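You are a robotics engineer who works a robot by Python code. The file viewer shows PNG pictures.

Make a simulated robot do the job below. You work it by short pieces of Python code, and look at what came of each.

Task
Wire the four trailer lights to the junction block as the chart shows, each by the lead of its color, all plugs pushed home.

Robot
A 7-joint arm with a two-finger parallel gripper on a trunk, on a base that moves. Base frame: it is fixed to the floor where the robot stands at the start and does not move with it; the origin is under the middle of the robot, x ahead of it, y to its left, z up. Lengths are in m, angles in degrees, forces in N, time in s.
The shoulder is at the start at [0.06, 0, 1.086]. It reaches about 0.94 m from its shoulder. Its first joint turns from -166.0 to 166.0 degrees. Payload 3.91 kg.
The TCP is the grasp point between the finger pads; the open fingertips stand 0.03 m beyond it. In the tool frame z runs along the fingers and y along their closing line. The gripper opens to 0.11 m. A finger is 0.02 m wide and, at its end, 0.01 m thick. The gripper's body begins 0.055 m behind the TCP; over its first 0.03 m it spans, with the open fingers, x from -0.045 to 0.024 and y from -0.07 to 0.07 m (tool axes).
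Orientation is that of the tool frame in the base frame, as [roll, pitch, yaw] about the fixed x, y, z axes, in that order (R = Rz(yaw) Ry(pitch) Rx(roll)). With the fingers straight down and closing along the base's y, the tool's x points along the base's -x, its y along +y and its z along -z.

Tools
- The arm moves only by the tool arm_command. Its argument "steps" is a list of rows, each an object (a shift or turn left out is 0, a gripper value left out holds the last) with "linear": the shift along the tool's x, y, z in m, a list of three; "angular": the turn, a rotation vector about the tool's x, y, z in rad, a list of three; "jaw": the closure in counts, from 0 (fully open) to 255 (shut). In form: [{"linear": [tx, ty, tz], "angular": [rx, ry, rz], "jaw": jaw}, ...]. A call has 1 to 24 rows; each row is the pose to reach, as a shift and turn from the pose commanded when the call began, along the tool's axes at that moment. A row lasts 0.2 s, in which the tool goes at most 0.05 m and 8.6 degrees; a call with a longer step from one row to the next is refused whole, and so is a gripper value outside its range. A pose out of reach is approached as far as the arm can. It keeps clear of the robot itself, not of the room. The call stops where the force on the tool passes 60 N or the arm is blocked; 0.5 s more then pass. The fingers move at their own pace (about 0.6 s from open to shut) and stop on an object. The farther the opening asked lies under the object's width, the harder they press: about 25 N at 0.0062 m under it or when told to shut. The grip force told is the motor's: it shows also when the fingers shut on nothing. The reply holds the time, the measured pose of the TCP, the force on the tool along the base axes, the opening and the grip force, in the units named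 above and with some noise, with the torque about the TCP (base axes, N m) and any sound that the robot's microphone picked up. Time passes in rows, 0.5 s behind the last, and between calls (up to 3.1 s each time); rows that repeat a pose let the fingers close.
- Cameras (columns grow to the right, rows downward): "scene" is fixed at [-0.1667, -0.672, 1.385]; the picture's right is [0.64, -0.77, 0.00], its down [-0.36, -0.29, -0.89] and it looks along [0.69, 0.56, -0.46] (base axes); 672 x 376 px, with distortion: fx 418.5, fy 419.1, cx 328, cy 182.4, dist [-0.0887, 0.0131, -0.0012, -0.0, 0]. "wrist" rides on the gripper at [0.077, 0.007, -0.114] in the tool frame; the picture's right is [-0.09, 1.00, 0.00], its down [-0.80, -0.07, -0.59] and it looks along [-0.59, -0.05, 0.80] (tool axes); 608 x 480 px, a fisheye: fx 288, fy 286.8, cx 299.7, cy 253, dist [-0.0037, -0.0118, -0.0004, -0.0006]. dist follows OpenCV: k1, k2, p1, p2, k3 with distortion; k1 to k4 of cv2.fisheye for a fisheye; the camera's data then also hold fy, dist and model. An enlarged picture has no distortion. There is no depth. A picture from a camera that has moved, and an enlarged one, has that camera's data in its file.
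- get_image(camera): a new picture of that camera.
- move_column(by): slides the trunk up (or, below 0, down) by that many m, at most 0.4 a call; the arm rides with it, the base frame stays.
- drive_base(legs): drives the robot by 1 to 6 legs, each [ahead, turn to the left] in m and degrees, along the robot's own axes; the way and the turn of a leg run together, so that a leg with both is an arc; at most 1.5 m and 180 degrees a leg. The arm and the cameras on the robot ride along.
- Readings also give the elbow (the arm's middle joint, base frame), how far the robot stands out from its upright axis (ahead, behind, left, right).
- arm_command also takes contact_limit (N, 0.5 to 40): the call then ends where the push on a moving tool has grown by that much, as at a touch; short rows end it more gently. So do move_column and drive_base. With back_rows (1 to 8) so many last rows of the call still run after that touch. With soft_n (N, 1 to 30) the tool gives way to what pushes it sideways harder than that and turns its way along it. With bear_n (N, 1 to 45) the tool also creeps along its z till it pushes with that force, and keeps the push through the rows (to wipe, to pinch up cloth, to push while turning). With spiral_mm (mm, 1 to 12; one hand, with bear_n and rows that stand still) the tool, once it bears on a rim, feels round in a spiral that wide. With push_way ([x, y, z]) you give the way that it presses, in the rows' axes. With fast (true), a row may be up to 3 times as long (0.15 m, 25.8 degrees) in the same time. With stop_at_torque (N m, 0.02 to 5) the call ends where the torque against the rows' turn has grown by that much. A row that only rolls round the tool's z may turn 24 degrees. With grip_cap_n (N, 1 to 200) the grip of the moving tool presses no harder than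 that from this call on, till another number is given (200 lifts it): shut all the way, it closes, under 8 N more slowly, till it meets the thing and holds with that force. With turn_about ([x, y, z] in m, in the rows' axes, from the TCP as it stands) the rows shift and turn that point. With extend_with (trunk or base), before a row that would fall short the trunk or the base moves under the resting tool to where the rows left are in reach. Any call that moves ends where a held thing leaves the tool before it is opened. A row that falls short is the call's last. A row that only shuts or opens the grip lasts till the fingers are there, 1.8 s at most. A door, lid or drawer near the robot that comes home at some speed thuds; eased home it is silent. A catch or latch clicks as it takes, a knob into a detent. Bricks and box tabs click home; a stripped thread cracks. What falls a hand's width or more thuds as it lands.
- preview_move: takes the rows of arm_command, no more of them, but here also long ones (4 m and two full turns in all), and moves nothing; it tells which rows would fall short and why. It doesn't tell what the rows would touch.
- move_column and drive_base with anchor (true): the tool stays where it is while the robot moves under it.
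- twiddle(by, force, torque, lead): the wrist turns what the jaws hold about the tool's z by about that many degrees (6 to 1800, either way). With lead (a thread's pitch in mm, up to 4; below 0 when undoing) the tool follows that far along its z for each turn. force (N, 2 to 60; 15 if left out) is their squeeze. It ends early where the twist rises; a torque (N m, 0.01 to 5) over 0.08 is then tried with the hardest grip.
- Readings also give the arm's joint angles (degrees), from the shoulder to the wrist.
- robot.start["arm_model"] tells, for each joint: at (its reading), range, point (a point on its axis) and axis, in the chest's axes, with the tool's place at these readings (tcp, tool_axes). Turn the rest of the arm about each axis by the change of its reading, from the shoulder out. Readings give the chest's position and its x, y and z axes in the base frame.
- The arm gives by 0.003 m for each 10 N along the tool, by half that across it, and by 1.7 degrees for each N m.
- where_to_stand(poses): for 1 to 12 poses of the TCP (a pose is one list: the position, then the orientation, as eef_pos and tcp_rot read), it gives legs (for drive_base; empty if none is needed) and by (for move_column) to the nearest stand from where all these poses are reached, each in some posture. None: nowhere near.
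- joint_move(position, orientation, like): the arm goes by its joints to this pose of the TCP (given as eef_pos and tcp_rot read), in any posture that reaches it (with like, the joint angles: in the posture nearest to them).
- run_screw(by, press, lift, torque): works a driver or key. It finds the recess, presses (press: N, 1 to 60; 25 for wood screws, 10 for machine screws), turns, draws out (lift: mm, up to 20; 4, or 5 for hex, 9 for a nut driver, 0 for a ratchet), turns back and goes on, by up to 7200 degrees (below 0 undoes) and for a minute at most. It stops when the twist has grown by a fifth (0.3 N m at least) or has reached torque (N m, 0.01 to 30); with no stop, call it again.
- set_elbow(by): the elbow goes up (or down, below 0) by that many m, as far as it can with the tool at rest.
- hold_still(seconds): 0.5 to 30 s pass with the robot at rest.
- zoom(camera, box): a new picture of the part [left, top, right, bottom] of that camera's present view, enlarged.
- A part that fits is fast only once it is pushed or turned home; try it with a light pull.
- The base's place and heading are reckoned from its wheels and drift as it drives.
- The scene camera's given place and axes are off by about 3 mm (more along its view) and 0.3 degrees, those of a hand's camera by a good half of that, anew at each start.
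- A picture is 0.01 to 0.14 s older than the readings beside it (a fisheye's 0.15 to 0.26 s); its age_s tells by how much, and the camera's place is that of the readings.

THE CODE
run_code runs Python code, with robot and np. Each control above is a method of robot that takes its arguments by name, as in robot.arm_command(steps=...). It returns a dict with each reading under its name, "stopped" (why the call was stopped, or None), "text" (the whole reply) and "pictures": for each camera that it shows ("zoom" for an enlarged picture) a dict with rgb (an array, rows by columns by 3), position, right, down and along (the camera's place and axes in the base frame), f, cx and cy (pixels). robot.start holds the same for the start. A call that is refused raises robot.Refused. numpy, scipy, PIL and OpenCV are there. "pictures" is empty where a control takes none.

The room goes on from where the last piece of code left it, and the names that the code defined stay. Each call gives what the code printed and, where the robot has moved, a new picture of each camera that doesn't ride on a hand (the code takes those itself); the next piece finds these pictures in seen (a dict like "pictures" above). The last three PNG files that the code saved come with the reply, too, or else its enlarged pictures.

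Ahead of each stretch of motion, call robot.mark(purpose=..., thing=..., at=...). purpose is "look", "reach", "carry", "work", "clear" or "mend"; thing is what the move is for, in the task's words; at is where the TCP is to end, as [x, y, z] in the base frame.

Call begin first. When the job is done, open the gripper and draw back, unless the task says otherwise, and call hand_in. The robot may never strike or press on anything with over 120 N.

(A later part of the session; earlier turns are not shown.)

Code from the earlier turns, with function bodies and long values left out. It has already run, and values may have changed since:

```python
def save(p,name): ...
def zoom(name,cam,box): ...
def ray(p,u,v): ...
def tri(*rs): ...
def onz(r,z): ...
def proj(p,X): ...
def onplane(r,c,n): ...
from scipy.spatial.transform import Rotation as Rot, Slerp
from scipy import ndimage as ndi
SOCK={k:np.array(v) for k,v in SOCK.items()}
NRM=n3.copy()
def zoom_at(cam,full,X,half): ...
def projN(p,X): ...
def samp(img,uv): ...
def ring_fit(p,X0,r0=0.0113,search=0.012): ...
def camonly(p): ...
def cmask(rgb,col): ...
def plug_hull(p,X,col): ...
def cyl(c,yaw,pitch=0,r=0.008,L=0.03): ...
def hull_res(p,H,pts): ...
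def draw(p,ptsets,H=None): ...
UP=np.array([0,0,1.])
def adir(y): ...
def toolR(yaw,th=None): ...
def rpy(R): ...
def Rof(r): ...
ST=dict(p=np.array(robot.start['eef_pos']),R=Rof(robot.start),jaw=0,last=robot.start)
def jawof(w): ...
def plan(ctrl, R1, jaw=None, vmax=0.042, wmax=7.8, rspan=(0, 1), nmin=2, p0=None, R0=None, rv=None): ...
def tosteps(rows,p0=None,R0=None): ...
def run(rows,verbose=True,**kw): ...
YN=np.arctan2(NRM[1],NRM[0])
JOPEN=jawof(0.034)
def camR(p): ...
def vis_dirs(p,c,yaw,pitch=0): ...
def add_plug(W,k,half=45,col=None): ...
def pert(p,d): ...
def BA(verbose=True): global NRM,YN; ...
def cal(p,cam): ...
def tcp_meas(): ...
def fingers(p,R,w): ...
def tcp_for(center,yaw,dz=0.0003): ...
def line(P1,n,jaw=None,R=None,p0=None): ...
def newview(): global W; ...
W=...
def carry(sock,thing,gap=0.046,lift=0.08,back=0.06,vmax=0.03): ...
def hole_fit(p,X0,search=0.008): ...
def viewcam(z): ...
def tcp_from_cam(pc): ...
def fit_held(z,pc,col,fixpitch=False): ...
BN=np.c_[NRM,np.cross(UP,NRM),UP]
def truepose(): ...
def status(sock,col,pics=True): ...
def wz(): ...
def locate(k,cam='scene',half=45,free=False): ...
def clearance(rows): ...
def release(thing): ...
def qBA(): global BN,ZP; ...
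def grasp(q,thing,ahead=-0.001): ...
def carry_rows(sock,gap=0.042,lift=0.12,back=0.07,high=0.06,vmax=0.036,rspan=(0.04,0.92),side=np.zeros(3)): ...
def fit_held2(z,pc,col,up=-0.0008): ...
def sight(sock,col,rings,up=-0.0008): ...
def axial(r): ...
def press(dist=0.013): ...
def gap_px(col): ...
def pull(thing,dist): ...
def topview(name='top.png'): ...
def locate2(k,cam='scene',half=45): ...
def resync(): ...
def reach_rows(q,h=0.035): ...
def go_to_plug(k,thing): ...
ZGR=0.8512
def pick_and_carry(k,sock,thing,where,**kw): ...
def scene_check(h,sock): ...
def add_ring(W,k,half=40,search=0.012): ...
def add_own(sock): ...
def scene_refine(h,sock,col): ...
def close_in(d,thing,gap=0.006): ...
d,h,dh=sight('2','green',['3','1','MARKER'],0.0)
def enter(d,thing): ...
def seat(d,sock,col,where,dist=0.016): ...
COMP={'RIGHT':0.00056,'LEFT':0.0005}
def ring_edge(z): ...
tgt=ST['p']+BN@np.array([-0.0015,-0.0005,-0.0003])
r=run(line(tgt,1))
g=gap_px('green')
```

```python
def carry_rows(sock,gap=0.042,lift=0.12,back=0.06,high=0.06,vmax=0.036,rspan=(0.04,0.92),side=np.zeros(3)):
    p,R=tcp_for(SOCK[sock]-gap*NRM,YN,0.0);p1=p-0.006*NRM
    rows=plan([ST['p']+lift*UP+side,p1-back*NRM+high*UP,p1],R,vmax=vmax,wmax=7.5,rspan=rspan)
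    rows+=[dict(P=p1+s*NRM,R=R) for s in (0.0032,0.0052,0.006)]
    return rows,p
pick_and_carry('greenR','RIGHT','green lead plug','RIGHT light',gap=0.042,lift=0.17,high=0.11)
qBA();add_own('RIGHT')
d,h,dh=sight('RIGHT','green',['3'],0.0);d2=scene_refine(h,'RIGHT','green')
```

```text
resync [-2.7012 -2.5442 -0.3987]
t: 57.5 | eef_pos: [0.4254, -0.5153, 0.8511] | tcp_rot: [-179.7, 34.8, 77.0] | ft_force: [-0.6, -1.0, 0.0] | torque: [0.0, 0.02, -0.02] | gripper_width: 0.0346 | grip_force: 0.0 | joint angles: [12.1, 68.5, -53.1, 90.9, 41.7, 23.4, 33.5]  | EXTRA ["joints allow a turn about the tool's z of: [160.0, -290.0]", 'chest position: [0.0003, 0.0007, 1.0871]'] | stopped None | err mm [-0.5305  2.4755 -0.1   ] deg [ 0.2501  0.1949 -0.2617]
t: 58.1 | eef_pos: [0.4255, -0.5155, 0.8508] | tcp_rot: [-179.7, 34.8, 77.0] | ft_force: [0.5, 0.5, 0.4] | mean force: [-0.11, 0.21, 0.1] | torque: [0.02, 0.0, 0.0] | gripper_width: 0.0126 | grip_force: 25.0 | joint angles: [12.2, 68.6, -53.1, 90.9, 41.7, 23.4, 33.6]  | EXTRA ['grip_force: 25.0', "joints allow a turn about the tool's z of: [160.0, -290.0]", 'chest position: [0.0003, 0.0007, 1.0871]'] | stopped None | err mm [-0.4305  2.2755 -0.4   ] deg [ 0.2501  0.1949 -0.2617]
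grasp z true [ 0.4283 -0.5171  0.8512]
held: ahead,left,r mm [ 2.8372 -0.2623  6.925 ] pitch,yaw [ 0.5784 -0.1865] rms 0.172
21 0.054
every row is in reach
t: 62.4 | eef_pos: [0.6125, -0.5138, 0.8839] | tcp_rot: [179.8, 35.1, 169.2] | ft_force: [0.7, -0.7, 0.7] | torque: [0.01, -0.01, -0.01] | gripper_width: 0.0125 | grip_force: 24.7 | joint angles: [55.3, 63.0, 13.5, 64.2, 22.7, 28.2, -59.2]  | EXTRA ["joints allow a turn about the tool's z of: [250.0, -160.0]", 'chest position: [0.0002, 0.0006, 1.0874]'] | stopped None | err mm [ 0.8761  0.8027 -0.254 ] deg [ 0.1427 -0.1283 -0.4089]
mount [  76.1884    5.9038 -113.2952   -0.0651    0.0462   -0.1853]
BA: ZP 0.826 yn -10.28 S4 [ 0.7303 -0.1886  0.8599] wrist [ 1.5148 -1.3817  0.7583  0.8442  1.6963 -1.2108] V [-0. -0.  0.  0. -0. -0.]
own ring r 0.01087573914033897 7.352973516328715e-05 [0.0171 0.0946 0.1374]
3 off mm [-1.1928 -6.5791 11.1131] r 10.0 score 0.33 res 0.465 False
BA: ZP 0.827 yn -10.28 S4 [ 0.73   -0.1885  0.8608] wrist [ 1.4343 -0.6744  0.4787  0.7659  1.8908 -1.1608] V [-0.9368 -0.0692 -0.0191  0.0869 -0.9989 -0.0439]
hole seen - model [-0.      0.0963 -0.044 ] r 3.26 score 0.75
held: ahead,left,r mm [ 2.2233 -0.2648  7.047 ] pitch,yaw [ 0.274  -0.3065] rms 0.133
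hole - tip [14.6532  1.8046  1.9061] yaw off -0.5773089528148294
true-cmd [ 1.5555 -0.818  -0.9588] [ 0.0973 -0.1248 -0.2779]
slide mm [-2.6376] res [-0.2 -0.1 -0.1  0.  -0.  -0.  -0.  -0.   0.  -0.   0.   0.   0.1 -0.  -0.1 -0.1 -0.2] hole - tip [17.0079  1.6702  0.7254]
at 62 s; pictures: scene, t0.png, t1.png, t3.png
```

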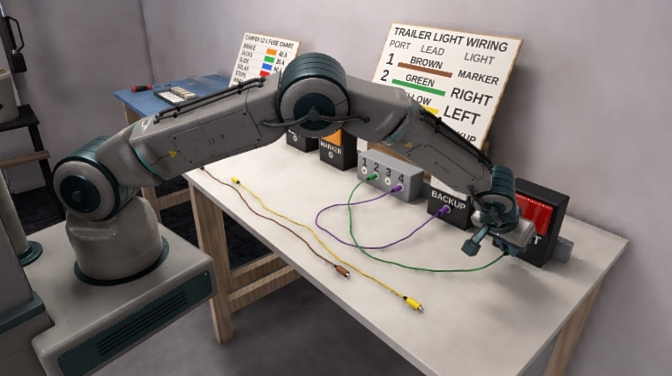

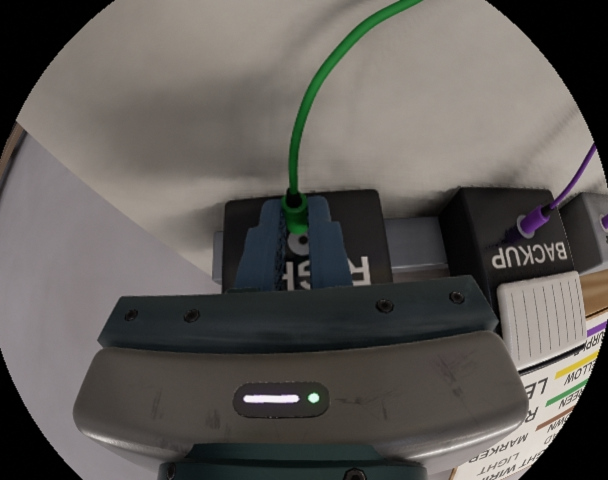

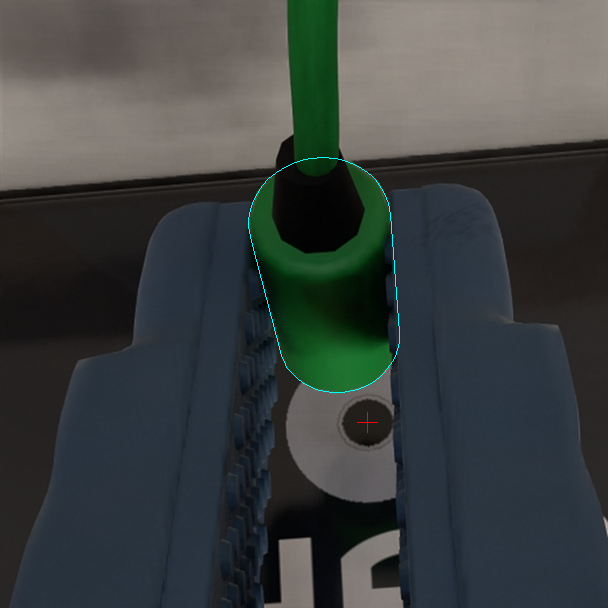

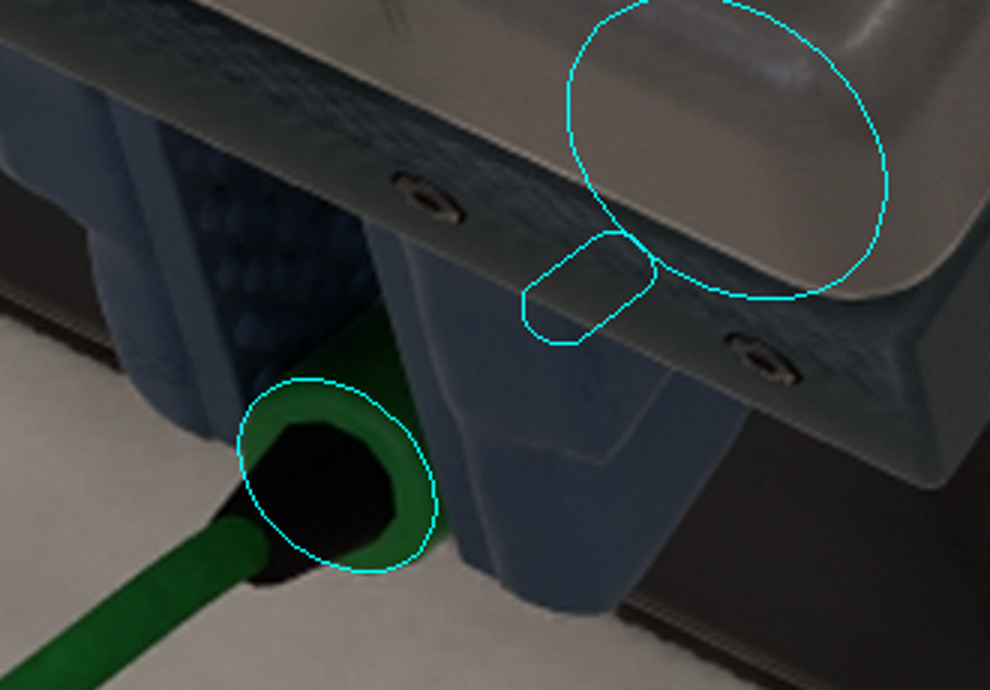

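```python
COMP={'RIGHT':0.00058,'LEFT':0.00052,'3':0.00048,'1':0.00049,'MARKER':0.00049}
print(seat(np.array([0.017,0.0015,0.0008]),'RIGHT','green','RIGHT light'))
```

```text
t: 64.3 | eef_pos: [0.6317, -0.516, 0.884] | tcp_rot: [179.9, 35.0, 169.5] | ft_force: [-3.6, 1.0, -0.2] | torque: [0.02, 0.09, 0.02] | gripper_width: 0.0125 | grip_force: 24.9 | joint angles: [52.8, 65.3, 11.7, 58.7, 22.1, 30.8, -56.4]  | EXTRA ["joints allow a turn about the tool's z of: [250.0, -150.0]", 'chest position: [-0.0, 0.0007, 1.0874]'] | stopped None | err mm [-0.8544  0.8756 -0.954 ] deg [ 0.0806 -0.0148 -0.1664]
enter F [-3.7207  0.3413 -0.2   ]
t: 66.5 | eef_pos: [0.6386, -0.5188, 0.8857] | tcp_rot: [179.6, 33.8, 169.6] | ft_force: [-19.4, 8.3, 1.3] | torque: [0.22, 0.48, 0.1] | gripper_width: 0.0126 | grip_force: 25.5 | joint angles: [51.0, 67.3, 9.8, 53.6, 21.1, 34.5, -53.9]  | EXTRA ["joints allow a turn about the tool's z of: [240.0, -150.0]", 'chest position: [-0.0018, 0.0003, 1.0857]', 'heard: snap'] | stopped None | err mm [-9.6974  0.9319  0.746 ] deg [0.54   1.1213 0.1022]
press F [-20.5701   4.7035   1.3   ] (391, np.float64(419.8), np.float64(28.8)) True
t: 67.5 | eef_pos: [0.639, -0.5175, 0.8846] | tcp_rot: [-179.7, 35.3, 169.8] | ft_force: [4.8, -1.1, -0.4] | torque: [-0.06, -0.09, -0.09] | gripper_width: 0.0126 | grip_force: 24.9 | joint angles: [52.4, 66.1, 11.5, 57.0, 21.8, 31.0, -56.0]  | EXTRA ["joints allow a turn about the tool's z of: [250.0, -150.0]", 'chest position: [0.0005, -0.0007, 1.0861]'] | stopped None | err mm [ 4.439  -0.2603 -0.354 ] deg [-0.2947 -0.2516 -0.0965]
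pull F [ 4.9193 -0.2255 -0.4   ] (390, np.float64(421.0), np.float64(31.0))
fingertip rel socket [-13.3412  -0.1031  -1.2644] cmd [-18.5564   0.7627  -0.179 ] force [ 4.9193 -0.2255 -0.4   ]
held: ahead,left,up mm [-2.4429 -0.0024  2.0967] pitch,yaw [-0.     0.037] rms 0.148
plug centre rel socket [-15.7841  -0.0976   0.8322]
True
at 68 s; pictures: scene, t1.png, t2.png
```

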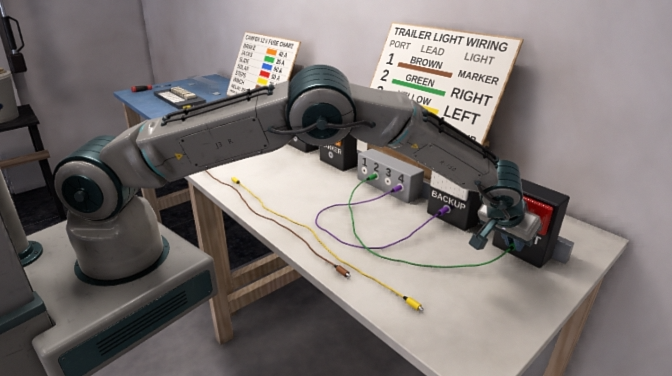

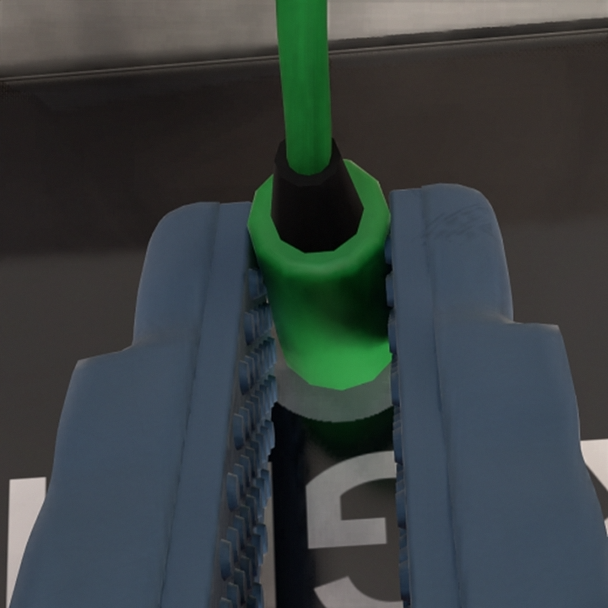

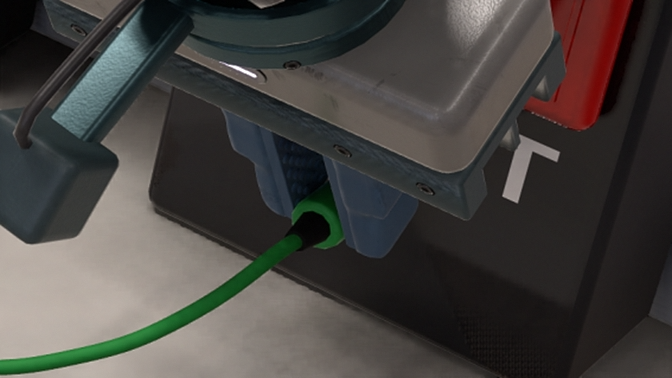

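```python
locate2('yellowR')
release('green lead plug in RIGHT light');assert ST['last']['gripper_width']>0.025
resync()
q,rms=go_to_plug('yellowR','yellow lead plug')
save(robot.zoom(camera='scene',box=[470,215,550,260])['pictures']['zoom'],'t3.png')
```

```text
yellowR scene [ 0.3924 -0.4212] yaw -100.6 moved mm [ 0.0438 -0.037 ] deg 0.3 rms 0.19
t: 68.4 | eef_pos: [0.6361, -0.5173, 0.8844] | tcp_rot: [179.8, 34.8, 169.4] | ft_force: [0.7, 0.1, -0.8] | torque: [-0.02, 0.03, 0.03] | gripper_width: 0.0345 | grip_force: 0.1 | joint angles: [52.2, 66.1, 11.3, 56.8, 21.8, 31.7, -55.6]  | EXTRA ["joints allow a turn about the tool's z of: [250.0, -150.0]", 'chest position: [0.0011, -0.0003, 1.0869]'] | stopped None | err mm [-0.4288  0.2967 -0.554 ] deg [ 0.1976  0.167  -0.2094]
resync [ 0.9679  0.0305 -0.2115]
16 0.033
every row is in reach
t: 72.1 | eef_pos: [0.396, -0.4034, 0.886] | tcp_rot: [-180.0, 35.2, 79.5] | ft_force: [1.0, -0.2, -1.0] | torque: [0.0, -0.05, 0.01] | gripper_width: 0.0345 | grip_force: 0.1 | joint angles: [-4.3, 58.8, -57.3, 114.6, 53.6, 16.0, 20.5]  | EXTRA ["joints allow a turn about the tool's z of: [170.0, -300.0]", 'chest position: [0.0012, -0.0002, 1.0867]'] | stopped None | err mm [ 0.4529  0.8866 -0.2   ] deg [-0.1966  0.0365  0.0593]
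yellowR wrist [ 0.3922 -0.423 ] yaw -100.6 moved mm [-0.2066 -1.7948] deg -0.0 rms 0.19
at 72 s; pictures: scene, t0.png, t2.png, t3.png
```

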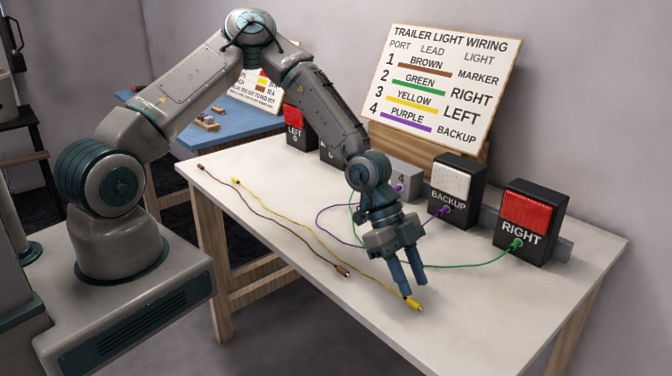

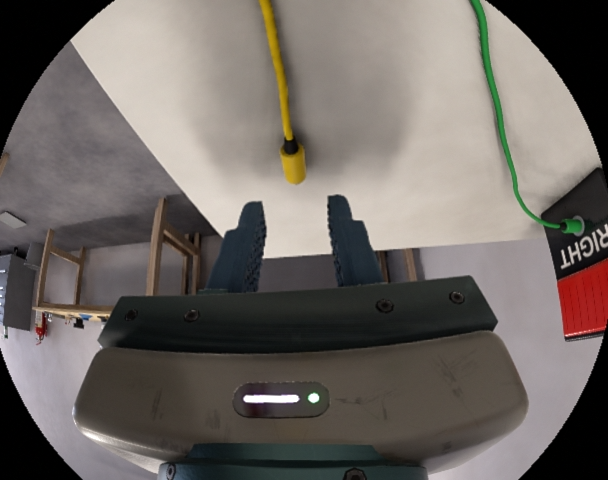

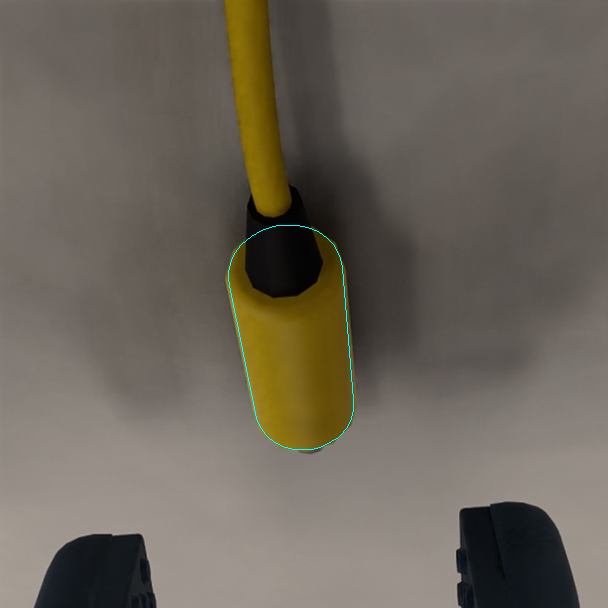

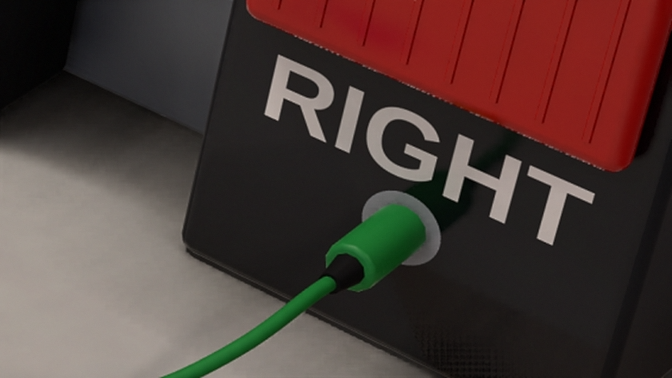

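```python
pick_and_carry('yellowR','3','yellow lead plug','port 3',gap=0.042,lift=0.13,high=0.10,back=0.05,side=np.array([0.03,0.01,0]))
qBA();add_own('3')
d,h,dh=sight('3','yellow',['1','MARKER'],0.001);d2=scene_refine(h,'3','yellow')
```

```text
resync [0.4936 0.8174 0.8775]
t: 74.2 | eef_pos: [0.3933, -0.4058, 0.8519] | tcp_rot: [-180.0, 35.2, 79.6] | ft_force: [-0.6, 0.0, 0.5] | torque: [0.02, 0.03, -0.01] | gripper_width: 0.0345 | grip_force: 0.1 | joint angles: [-0.6, 60.5, -51.6, 113.8, 55.7, 11.5, 19.5]  | EXTRA ["joints allow a turn about the tool's z of: [170.0, -310.0]", 'chest position: [0.0012, -0.0002, 1.0867]'] | stopped None | err mm [-2.0448  0.2823  0.7   ] deg [-0.1967  0.0364  0.174 ]
t: 74.8 | eef_pos: [0.3933, -0.4059, 0.8517] | tcp_rot: [180.0, 35.2, 79.1] | ft_force: [0.3, 0.4, -0.3] | mean force: [-0.06, -0.05, 0.17] | torque: [0.0, 0.03, 0.03] | gripper_width: 0.013 | grip_force: 24.5 | joint angles: [-1.0, 61.0, -52.2, 113.6, 55.7, 12.1, 20.3]  | EXTRA ['grip_force: 24.5', "joints allow a turn about the tool's z of: [170.0, -310.0]", 'chest position: [0.0011, -0.0004, 1.0867]'] | stopped None | err mm [-2.0448  0.1823  0.5   ] deg [-0.1965  0.0373 -0.326 ]
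grasp z true [ 0.3948 -0.4049  0.8511]
held: ahead,left,r mm [ 4.2656 -0.6757  7.0755] pitch,yaw [ 1.6365 -0.4041] rms 0.117
21 0.054
every row is in reach
t: 79.3 | eef_pos: [0.6794, -0.1327, 0.8836] | tcp_rot: [179.9, 35.1, 169.7] | ft_force: [0.0, 0.8, -1.2] | torque: [0.02, 0.0, -0.03] | gripper_width: 0.013 | grip_force: 24.9 | joint angles: [15.5, 45.2, 3.9, 102.4, 16.1, -2.6, -19.7]  | EXTRA ["joints allow a turn about the tool's z of: [310.0, -300.0]", 'chest position: [0.0013, -0.0003, 1.0867]'] | stopped None | err mm [-0.5678 -0.0904 -1.8036] deg [ 0.0627 -0.113   0.0408]
mount [  74.4579    5.9611 -114.1665    0.0791    0.2009    0.0114]
BA: ZP 0.827 yn -10.28 S4 [ 0.73   -0.1885  0.8608] wrist [ 1.4343 -0.6744  0.4787  0.7659  1.8908 -1.1608] V [ 0. -0. -0.  0.  0. -0.]
own ring r 0.010847596119081543 0.00019007243516431724 [-0.074  -0.4077  0.2185]
1 off mm [-0.4639 -2.5566  0.4147] r 11.01 score 0.87 res 0.024 True
MARKER off mm [-0.7118 -3.9232  0.8371] r 10.77 score 0.96 res 0.024 True
BA: ZP 0.827 yn -10.29 S4 [ 0.73   -0.1885  0.8608] wrist [ 1.4452 -0.5962  0.4316  0.8037  1.9575 -1.1599] V [ 0.2644  0.2274 -0.5808 -0.1989  1.1547 -0.1286]
hole seen - model [ 0.      0.3135 -0.2231] r 3.42 score 0.84
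held: ahead,left,r mm [ 0.5613 -0.2629  7.0037] pitch,yaw [-0.32   -0.7713] rms 0.086
hole - tip [17.6265  1.1281 -0.4065] yaw off -0.7195247232316411
true-cmd [ 0.7306 -0.8006 -0.5707] [0.068  0.0133 0.0456]
slide mm [-1.8597] res [ 1.5 -0.  -0.8 -0.8 -0.7 -0.7 -0.6 -0.7 -0.7 -0.7 -0.8 -0.2 -0.2 -0.2 -0.1 -0.   0.1  0.2] hole - tip [19.2882  1.0543 -1.2383]
at 79 s; pictures: scene, t0.png, t1.png, t3.png
```

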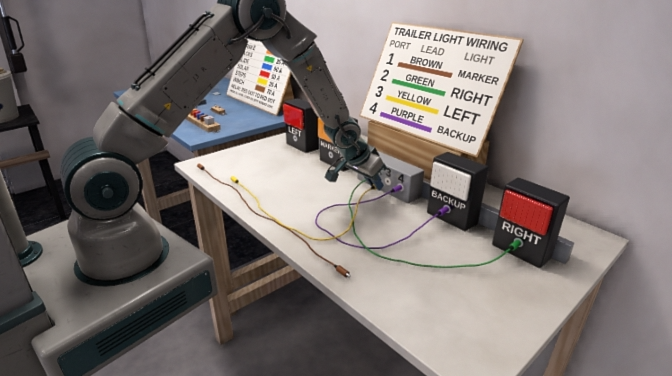

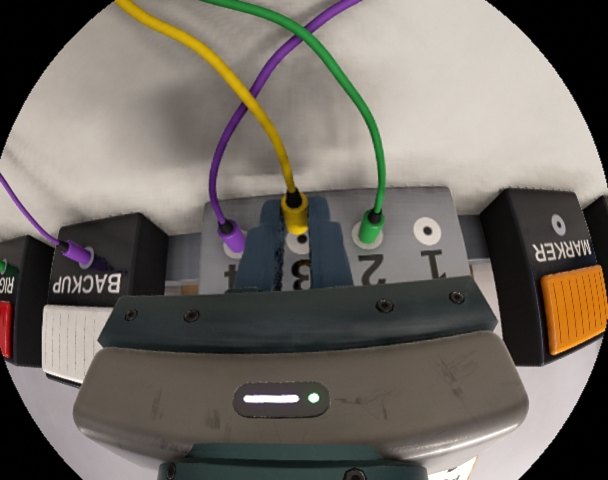

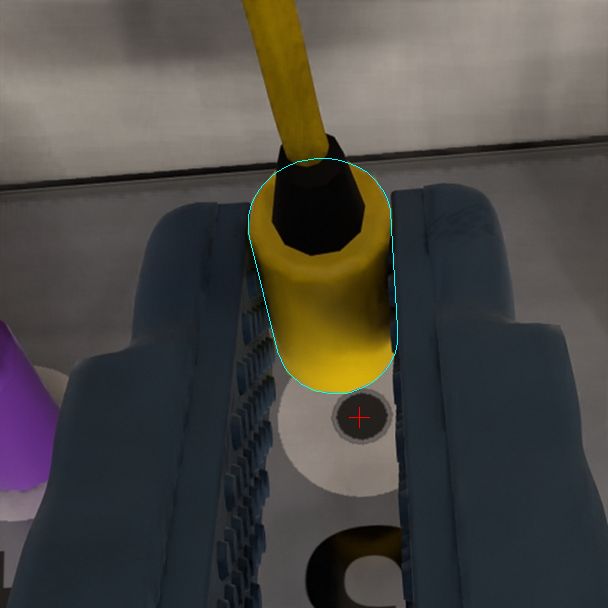

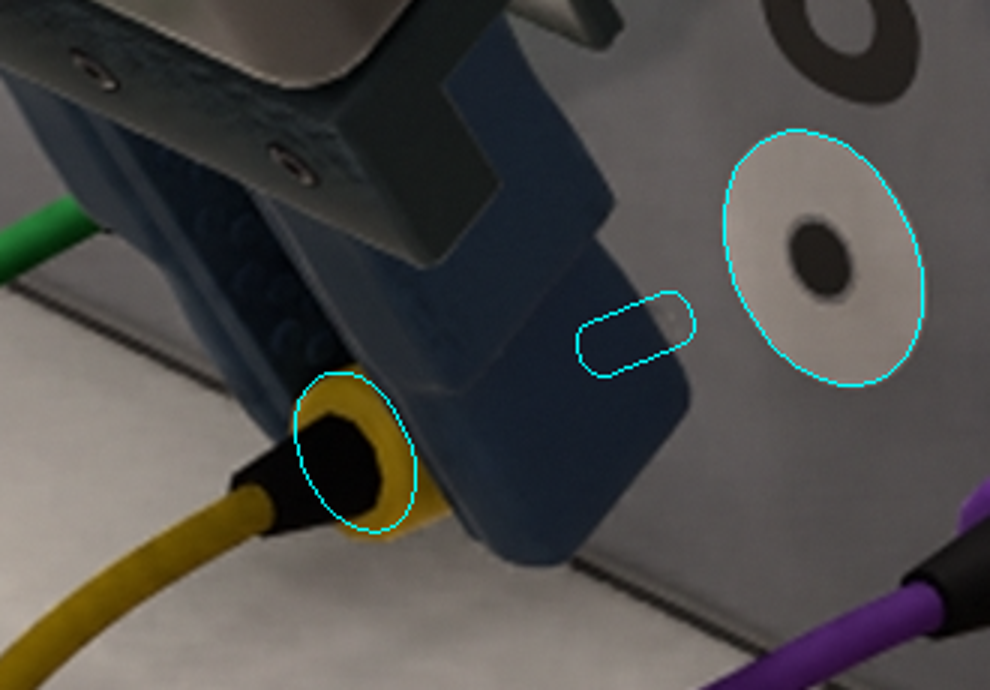

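```python
COMP['3']=0.00049
print(seat(np.array([0.019,0.0010,-0.0007]),'3','yellow','port 3',dist=0.0155))
```

```text
t: 81.1 | eef_pos: [0.7023, -0.1353, 0.8842] | tcp_rot: [180.0, 34.5, 169.6] | ft_force: [-3.0, 0.0, -1.7] | torque: [-0.01, 0.16, -0.04] | gripper_width: 0.013 | grip_force: 24.6 | joint angles: [13.5, 47.4, 1.7, 97.2, 16.7, 0.9, -19.1]  | EXTRA ["joints allow a turn about the tool's z of: [340.0, -330.0]", 'chest position: [0.0011, -0.0003, 1.0866]'] | stopped None | err mm [-0.4765  0.434  -0.5036] deg [ 0.0898  0.4919 -0.1166]
enter F [-2.9518 -0.5359 -1.7   ]
t: 83.1 | eef_pos: [0.7087, -0.1366, 0.8838] | tcp_rot: [180.0, 33.9, 169.6] | ft_force: [-19.5, 2.0, 0.9] | torque: [0.03, 0.44, 0.02] | gripper_width: 0.013 | grip_force: 24.8 | joint angles: [12.6, 48.5, 0.4, 94.4, 16.9, 3.4, -18.7]  | EXTRA ["joints allow a turn about the tool's z of: [250.0, -240.0]", 'chest position: [-0.0012, -0.0008, 1.0864]', 'heard: snap'] | stopped None | err mm [-9.3272  1.9027 -0.9036] deg [ 0.1975  1.0821 -0.1166]
press F [-19.5436  -1.5153   0.9   ] (395, np.float64(425.8), np.float64(30.8)) True
t: 84.0 | eef_pos: [0.7084, -0.1364, 0.8833] | tcp_rot: [180.0, 34.9, 169.7] | ft_force: [0.6, -1.3, -2.8] | torque: [0.01, 0.09, -0.05] | gripper_width: 0.013 | grip_force: 24.9 | joint angles: [13.0, 48.1, 1.1, 95.6, 16.7, 1.6, -18.8]  | EXTRA ["joints allow a turn about the tool's z of: [250.0, -330.0]", 'chest position: [0.0004, 0.0007, 1.086]'] | stopped None | err mm [ 1.4826  0.0858 -1.4036] deg [ 0.0179  0.0984 -0.0166]
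pull F [ 0.8226 -1.1719 -2.8   ] (395, np.float64(426.3), np.float64(31.3))
fingertip rel socket [-11.3039   0.6145  -1.2133] cmd [-14.8286   1.0389  -0.7152] force [ 0.8226 -1.1719 -2.8   ]
held: ahead,left,up mm [-3.4583 -0.0246  3.0486] pitch,yaw [ 0.0013 -0.2466] rms 0.107
plug centre rel socket [-14.7622   0.5856   1.8353]
True
at 84 s; pictures: scene, t1.png, t2.png
```

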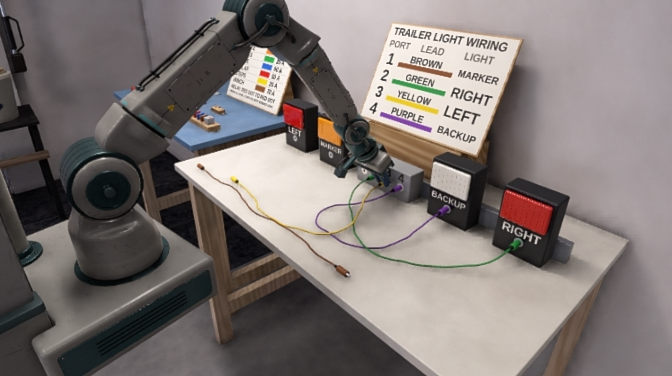

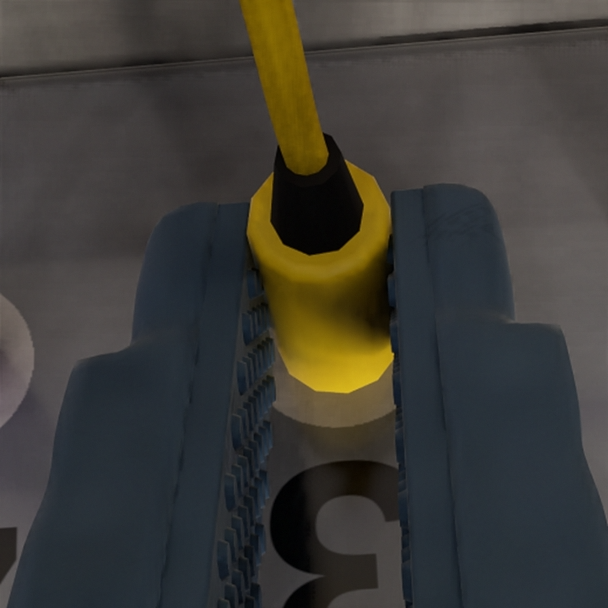

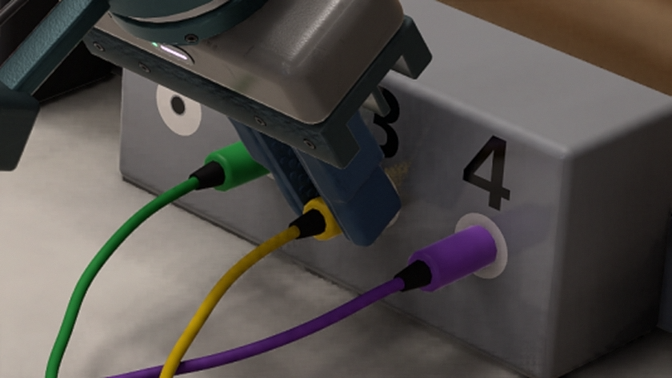

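```python
tgt=ST['p']+BN@np.array([-0.0015,-0.0002,-0.0003])
robot.mark(purpose='work',thing='light pull on yellow lead plug in port 3',at=tgt.tolist())
r=run(line(tgt,1));g=gap_px('yellow');print(BN.T@np.array(r['ft_force']),g)
assert axial(r)>2 and g[2]<36
locate2('yellowL');topview('t3.png')
release('yellow lead plug in port 3');assert ST['last']['gripper_width']>0.025
resync()
q,rms=go_to_plug('yellowL','yellow lead, other plug')
```

```text
t: 84.5 | eef_pos: [0.709, -0.1379, 0.8837] | tcp_rot: [179.9, 35.1, 169.7] | ft_force: [5.4, -2.5, -3.5] | torque: [-0.04, -0.03, -0.07] | gripper_width: 0.013 | grip_force: 25.2 | joint angles: [13.5, 48.0, 1.6, 96.0, 16.5, 1.0, -19.0]  | EXTRA ["joints allow a turn about the tool's z of: [250.0, -250.0]", 'chest position: [0.0002, -0.0012, 1.0862]'] | stopped None | err mm [ 3.5942 -1.4854 -0.7036] deg [ 0.0627 -0.113   0.0408]
[ 5.7597 -1.4952 -3.5   ] (395, np.float64(426.6), np.float64(31.6))
yellowL scene [0.5145 0.2493] yaw 76.3 moved mm [1.5195 6.5322] deg -1.7 rms 0.19
t: 85.2 | eef_pos: [0.7071, -0.1362, 0.8841] | tcp_rot: [179.8, 35.1, 169.8] | ft_force: [0.7, 0.1, 0.3] | torque: [-0.03, -0.01, -0.01] | gripper_width: 0.0334 | grip_force: 0.0 | joint angles: [13.5, 47.9, 1.7, 96.1, 16.5, 1.0, -19.0]  | EXTRA ["joints allow a turn about the tool's z of: [250.0, -330.0]", 'chest position: [0.001, 0.0002, 1.0856]'] | stopped None | err mm [-0.2737  0.5719 -0.3036] deg [ 0.1433 -0.1275  0.1982]
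resync [ 0.0498 -0.0061 -0.0157]
16 0.032
every row is in reach
t: 88.9 | eef_pos: [0.5121, 0.2333, 0.886] | tcp_rot: [-179.9, 34.7, -103.8] | ft_force: [0.7, -0.4, -0.4] | torque: [0.01, 0.02, -0.04] | gripper_width: 0.0334 | grip_force: 0.0 | joint angles: [21.1, 49.8, 46.4, 118.0, -12.5, 8.0, -55.5]  | EXTRA ["joints allow a turn about the tool's z of: [310.0, -170.0]", 'chest position: [0.0012, 0.0002, 1.0853]'] | stopped None | err mm [ 1.6233  0.7317 -0.2   ] deg [-0.3109 -0.0084 -0.1713]
yellowL wrist [0.5134 0.2469] yaw 77.8 moved mm [-1.196  -2.3405] deg 1.5 rms 0.07
at 89 s; pictures: scene, t3.png, t0.png, t2.png
```

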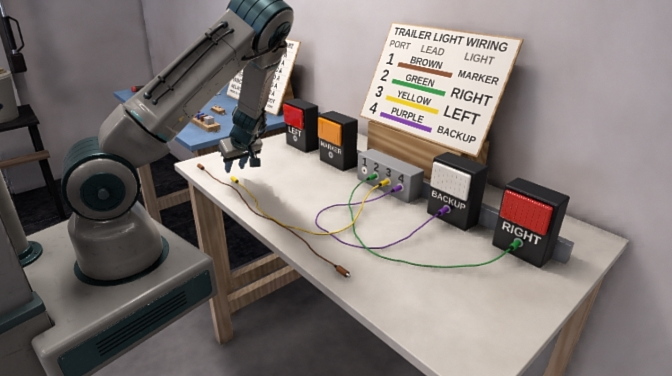

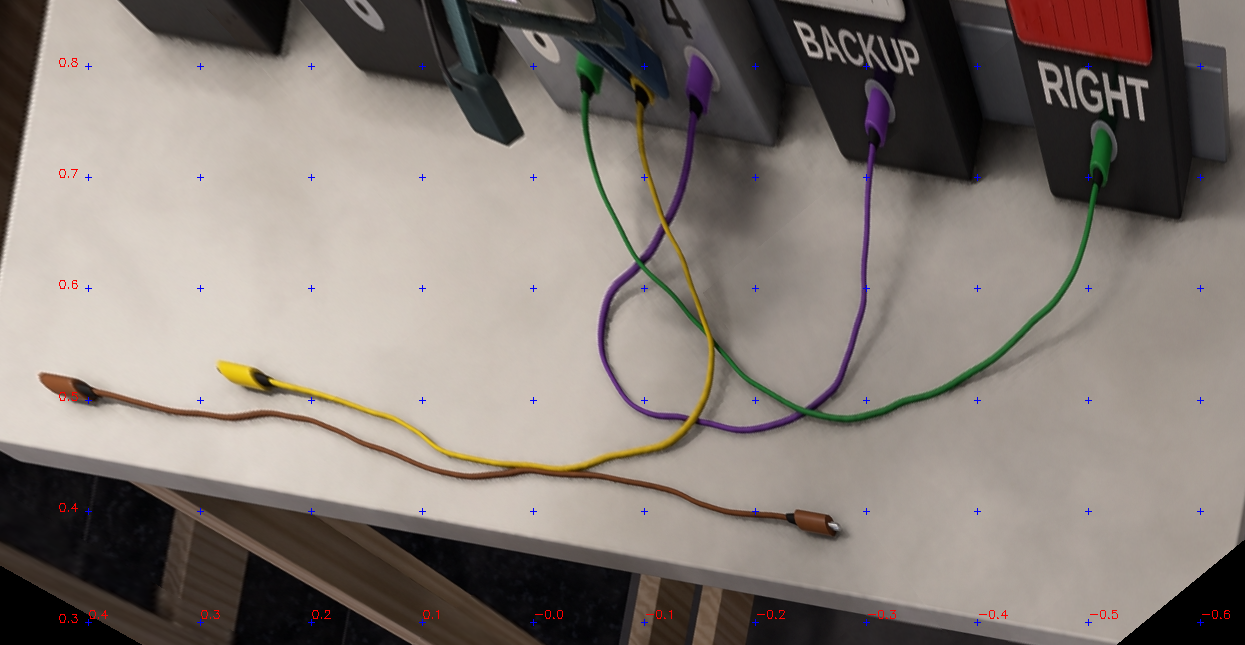

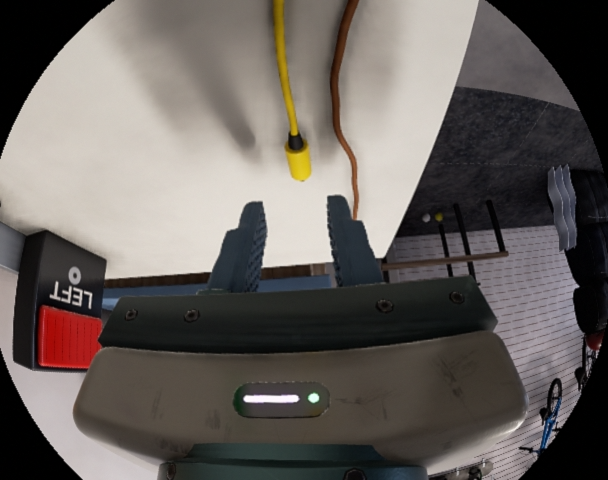

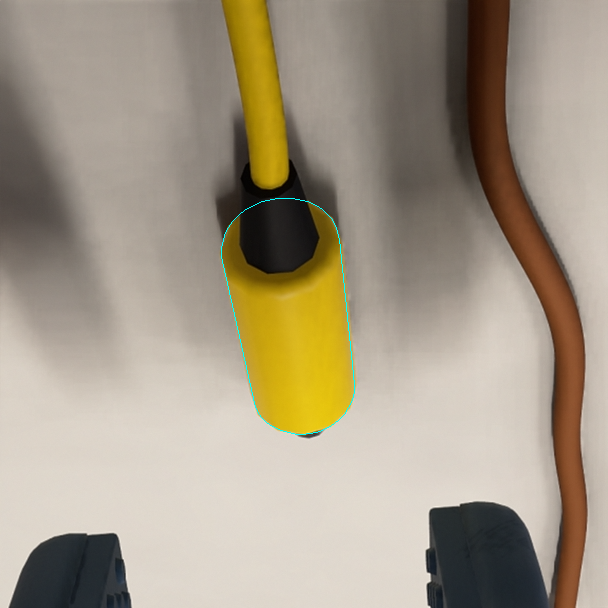

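```python
JDOWN=[jawof(0.026)]
def grasp(q,thing,ahead=-0.001):
    p,R=tcp_for(q[:3]+ahead*adir(q[3]),q[3]);p[2]=ZGR
    robot.mark(purpose='reach',thing=thing,at=p.tolist())
    h=ST['p'][2]-p[2];hs=list(np.arange(h-0.005,0.0075,-0.005))+[0.005,0.0028,0.0012,0]
    p0=ST['p'].copy();R0=ST['R'].copy();rv=Rot.from_matrix(R0.T@R).as_rotvec();rows=[]
    for i,x in enumerate(hs):
        w=min(1,(i+1)/3);rows.append(dict(P=np.r_[(p0+(p-p0)*w)[:2],p[2]+x],R=R0@Rot.from_rotvec(rv*w).as_matrix(),jaw=JDOWN[0]))
    r=run(rows,contact_limit=4)
    if r['stopped']: print(r['text']);return False
    r=run(line(ST['p'],1,jaw=255));z=wz();save(z,'t1.png');ST['zg']=z
    return 0.0115<r['gripper_width']<0.0137
newview();add_ring(W,'LEFT',35);qBA()
pick_and_carry('yellowL','LEFT','yellow lead plug','LEFT light',gap=0.042,lift=0.12,high=0.08,back=0.07,side=np.array([0.02,-0.01,0]))
JDOWN[0]=JOPEN
qBA();add_own('LEFT')
d,h,dh=sight('LEFT','yellow',['1','MARKER'],0.001);d2=scene_refine(h,'LEFT','yellow')
```

```text
mount [  77.1094    5.9816 -114.7068    0.1262   -0.0963    0.1055]
LEFT off mm [-0.8669 -4.7749  0.8262] r 10.8 score 0.96 res 0.024 True
BA: ZP 0.8272 yn -10.28 S4 [ 0.7301 -0.1887  0.8609] wrist [ 1.3711 -0.4617  0.5968  0.6137  2.294  -1.2423] V [ 0.3311  0.347   0.3409 -0.5238  1.1795 -0.6446]
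resync [2.255  0.3122 0.0422]
t: 91.0 | eef_pos: [0.509, 0.2307, 0.8499] | tcp_rot: [-179.9, 34.8, -102.4] | ft_force: [-0.1, 0.2, -0.2] | torque: [0.02, -0.02, 0.01] | gripper_width: 0.0256 | grip_force: 0.0 | joint angles: [20.0, 54.3, 43.9, 117.5, -14.8, 5.3, -57.4]  | EXTRA ["joints allow a turn about the tool's z of: [310.0, -170.0]", 'chest position: [0.0012, 0.0003, 1.0853]'] | stopped None | err mm [-0.7116  0.5713 -1.3   ] deg [-0.2129 -0.0375 -0.2435]
t: 91.6 | eef_pos: [0.509, 0.2307, 0.85] | tcp_rot: [-179.9, 34.8, -102.4] | ft_force: [0.2, 0.3, 2.0] | mean force: [0.22, -0.36, 0.53] | torque: [0.0, 0.0, -0.01] | gripper_width: 0.0125 | grip_force: 25.0 | joint angles: [19.9, 54.3, 43.9, 117.4, -14.8, 5.4, -57.4]  | EXTRA ['grip_force: 25.0', "joints allow a turn about the tool's z of: [310.0, -170.0]", 'chest position: [0.0011, 0.0002, 1.0853]'] | stopped None | err mm [-0.7116  0.5713 -1.2   ] deg [-0.2129 -0.0375 -0.2435]
grasp z true [0.5107 0.2308 0.8511]
held: ahead,left,r mm [ 5.481  -0.4541  7.1314] pitch,yaw [0.4131 0.1058] rms 0.135
20 0.054
every row is in reach
t: 95.9 | eef_pos: [0.7576, 0.2957, 0.8847] | tcp_rot: [-179.8, 35.2, 169.6] | ft_force: [-0.8, -0.1, 0.2] | torque: [-0.01, 0.0, -0.01] | gripper_width: 0.0125 | grip_force: 25.3 | joint angles: [-48.9, 70.4, -43.9, 63.0, 29.2, 30.2, 28.3]  | EXTRA ["joints allow a turn about the tool's z of: [160.0, -250.0]", 'chest position: [0.0011, 0.0004, 1.0853]'] | stopped None | err mm [-0.2983  1.9583 -0.6187] deg [-0.1969 -0.1674 -0.2367]
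mount [  76.3475    5.5416 -114.3316    0.0583    0.0842    0.0323]
BA: ZP 0.8272 yn -10.28 S4 [ 0.7301 -0.1887  0.8609] wrist [ 1.3711 -0.4617  0.5968  0.6137  2.294  -1.2423] V [ 0.  0.  0.  0. -0.  0.]
own ring r 0.01093586590490559 3.7796244888368795e-05 [0.0114 0.0629 0.2274]
1 off mm [-1.3    -7.169  -0.3948] r 11.3 score 0.83 res 0.027 True
MARKER off mm [-0.8887 -4.9009  0.0499] r 11.02 score 0.98 res 0.02 True
BA: ZP 0.8272 yn -10.23 S4 [ 0.7301 -0.1885  0.8609] wrist [ 1.3608 -0.4839  0.6995  0.5797  3.1887 -1.5148] V [ 0.055  -0.0249  0.5063  0.0384  0.7401 -0.1832]
hole seen - model [-0.      0.0315 -0.1312] r 3.31 score 0.86
held: ahead,left,r mm [ 1.1406 -0.144   6.9338] pitch,yaw [-0.026  -0.2344] rms 0.127
hole - tip [17.0688 -0.1852 -0.2793] yaw off -0.5367028767303204
true-cmd [ 0.2554  0.6608 -0.703 ] [-0.1903 -0.1443 -0.2579]
slide mm [-0.83] res [ 4.4  2.7  1.1 -0.4 -0.3 -0.2 -0.  -0.   0.   0.1  0.  -0.1  0.   0.1  0.1  0.1  0.1] hole - tip [17.8118 -0.2245 -0.6472]
at 96 s; pictures: scene, t0.png, t1.png, t3.png
```

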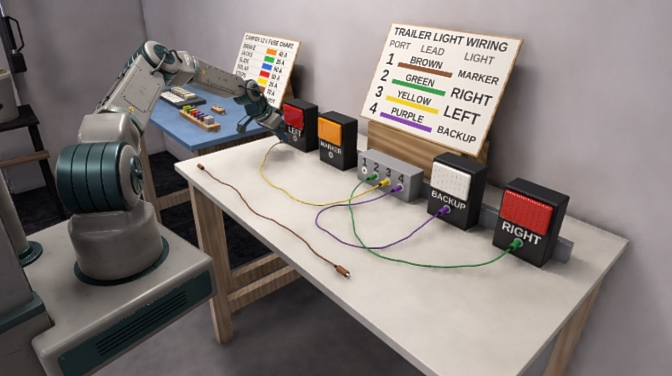

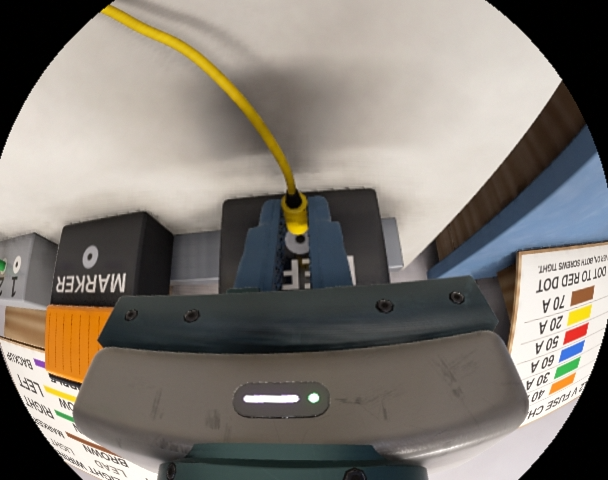

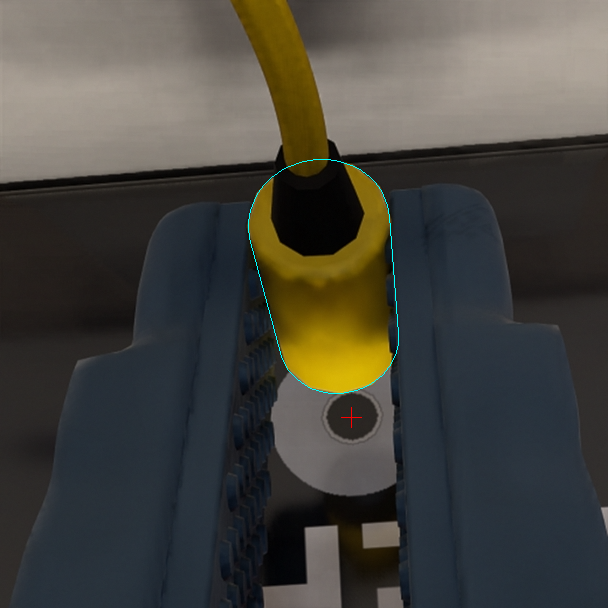

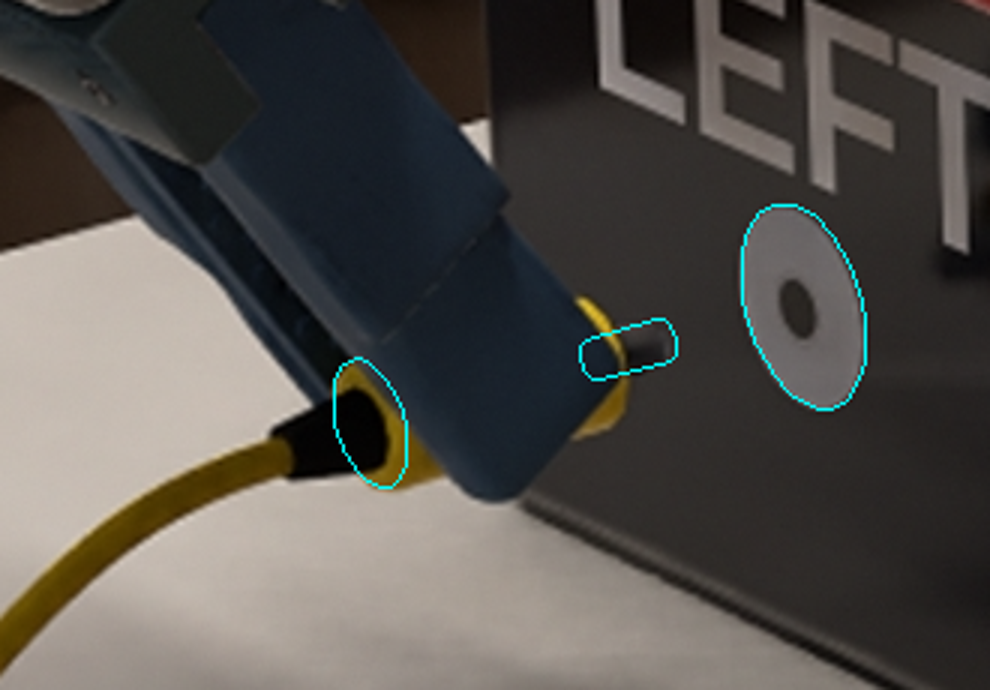

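```python
COMP.update({'LEFT':0.00057,'1':0.00053,'MARKER':0.00054})
print(seat(np.array([0.0178,-0.0003,-0.0005]),'LEFT','yellow','LEFT light',dist=0.0155))
```

```text
t: 97.9 | eef_pos: [0.7774, 0.2908, 0.8839] | tcp_rot: [-179.9, 34.9, 169.7] | ft_force: [-3.9, 1.2, -0.1] | torque: [0.04, 0.09, 0.03] | gripper_width: 0.0125 | grip_force: 24.5 | joint angles: [-45.9, 72.7, -43.9, 56.8, 28.9, 33.2, 28.8]  | EXTRA ["joints allow a turn about the tool's z of: [160.0, -240.0]", 'chest position: [0.0008, 0.0004, 1.0853]'] | stopped None | err mm [-1.8982  1.2266 -0.9187] deg [-0.0628  0.113  -0.079 ]
enter F [-4.0512  0.488  -0.1   ]
t: 100.3 | eef_pos: [0.7853, 0.2898, 0.8844] | tcp_rot: [-179.6, 33.7, 169.6] | ft_force: [-21.5, 0.5, 0.7] | torque: [-0.07, 0.58, -0.15] | gripper_width: 0.0125 | grip_force: 24.9 | joint angles: [-43.6, 74.3, -43.6, 51.7, 28.6, 36.8, 29.2]  | EXTRA ["joints allow a turn about the tool's z of: [150.0, -240.0]", 'chest position: [-0.0016, 0.0015, 1.0848]', 'heard: snap'] | stopped None | err mm [-9.2516  2.9803 -0.4187] deg [-0.0916  1.3382 -0.3474]
press F [-21.2468  -3.3277   0.7   ] (393, np.float64(423.8), np.float64(30.8)) True
t: 101.3 | eef_pos: [0.7847, 0.2891, 0.8843] | tcp_rot: [179.8, 35.5, 169.5] | ft_force: [8.7, 0.6, -1.2] | torque: [0.06, -0.19, 0.09] | gripper_width: 0.0125 | grip_force: 24.8 | joint angles: [-45.9, 73.8, -45.6, 55.5, 31.3, 33.4, 27.8]  | EXTRA ["joints allow a turn about the tool's z of: [160.0, -240.0]", 'chest position: [0.0014, 0.0007, 1.0858]'] | stopped None | err mm [ 4.0297 -0.2257 -0.5187] deg [ 0.0705 -0.5213 -0.1062]
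pull F [ 8.455   2.1361 -1.2   ] (390, np.float64(420.8), np.float64(30.8))
fingertip rel socket [-13.2139  -0.8242  -1.5995] cmd [-18.2222  -0.2981  -0.5708] force [ 8.455   2.1361 -1.2   ]
held: ahead,left,up mm [-3.3506  0.1086  2.7818] pitch,yaw [ 0.0037 -0.2325] rms 0.11
plug centre rel socket [-16.5643  -0.708    1.1823]
True
at 101 s; pictures: scene, t1.png, t2.png
```

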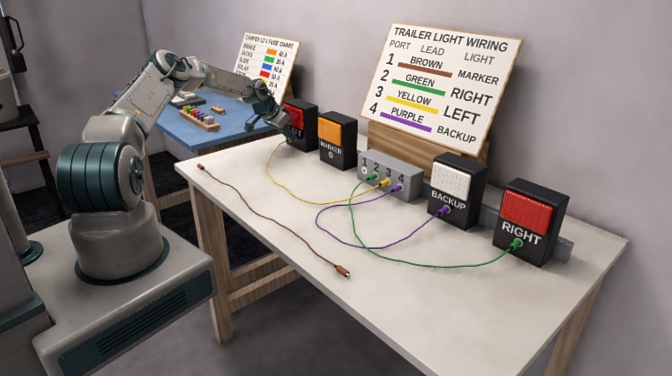

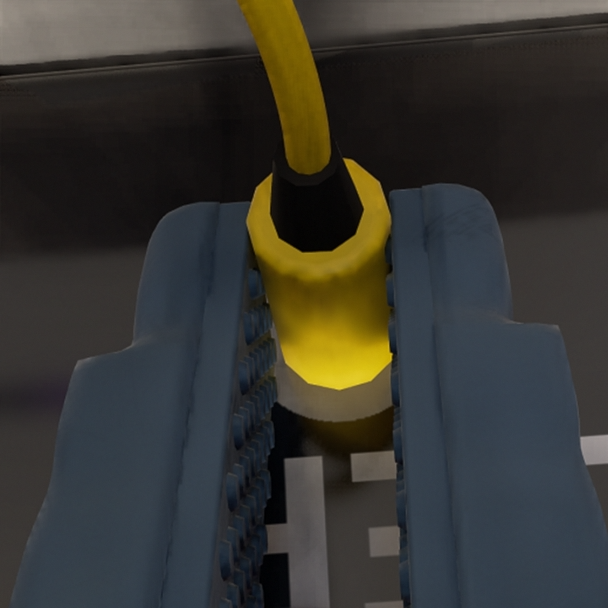

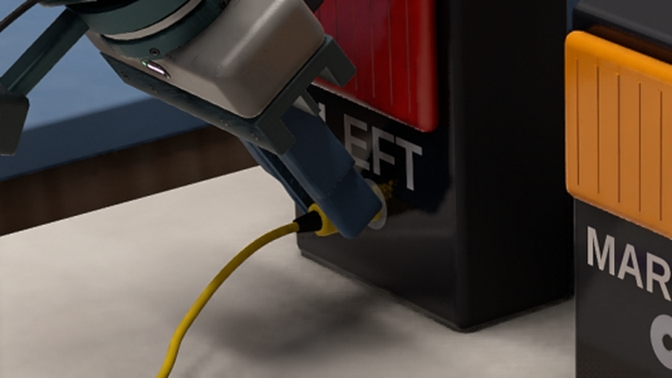

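```python
def release(thing):
    tgt=ST['p']+max(0,axial(ST['last']))*0.00045*NRM
    robot.mark(purpose='clear',thing=thing,at=tgt.tolist())
    return run([dict(P=tgt,R=ST['R'],jaw=JOPEN)])
locate2('brownL')
release('yellow lead plug in LEFT light');assert ST['last']['gripper_width']>0.025
resync()
q,rms=go_to_plug('brownL','brown lead plug')
```

```text
brownL scene [0.5041 0.4051] yaw 77.8 moved mm [0.2106 0.1966] deg -1.0 rms 0.25
t: 102.2 | eef_pos: [0.7819, 0.2885, 0.8852] | tcp_rot: [180.0, 34.8, 169.7] | ft_force: [0.3, 0.2, -0.4] | torque: [-0.02, -0.02, 0.01] | gripper_width: 0.0344 | grip_force: 0.0 | joint angles: [-45.3, 73.5, -45.2, 55.3, 31.2, 34.2, 27.3]  | EXTRA ["joints allow a turn about the tool's z of: [160.0, -240.0]", 'chest position: [0.0002, 0.0001, 1.0856]'] | stopped None | err mm [-2.5145 -0.1498  0.3813] deg [ 0.0357  0.1968 -0.0217]
resync [-1.5688  0.387   0.6949]
16 0.033
every row is in reach
t: 105.9 | eef_pos: [0.5013, 0.3894, 0.884] | tcp_rot: [-179.9, 34.8, -102.0] | ft_force: [0.0, 0.0, 0.5] | torque: [0.01, 0.01, -0.02] | gripper_width: 0.0344 | grip_force: 0.1 | joint angles: [-6.8, 49.9, 35.6, 106.1, 2.2, 6.6, -54.1]  | EXTRA ["joints allow a turn about the tool's z of: [290.0, -190.0]", 'chest position: [0.0006, 0.0002, 1.0856]'] | stopped None | err mm [ 0.7999  1.1094 -2.2   ] deg [-0.2127 -0.0383  0.1042]
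brownL wrist [0.5024 0.4017] yaw 79.6 moved mm [-1.7712 -3.4243] deg 1.8 rms 0.28
at 106 s; pictures: scene, t0.png, t2.png
```

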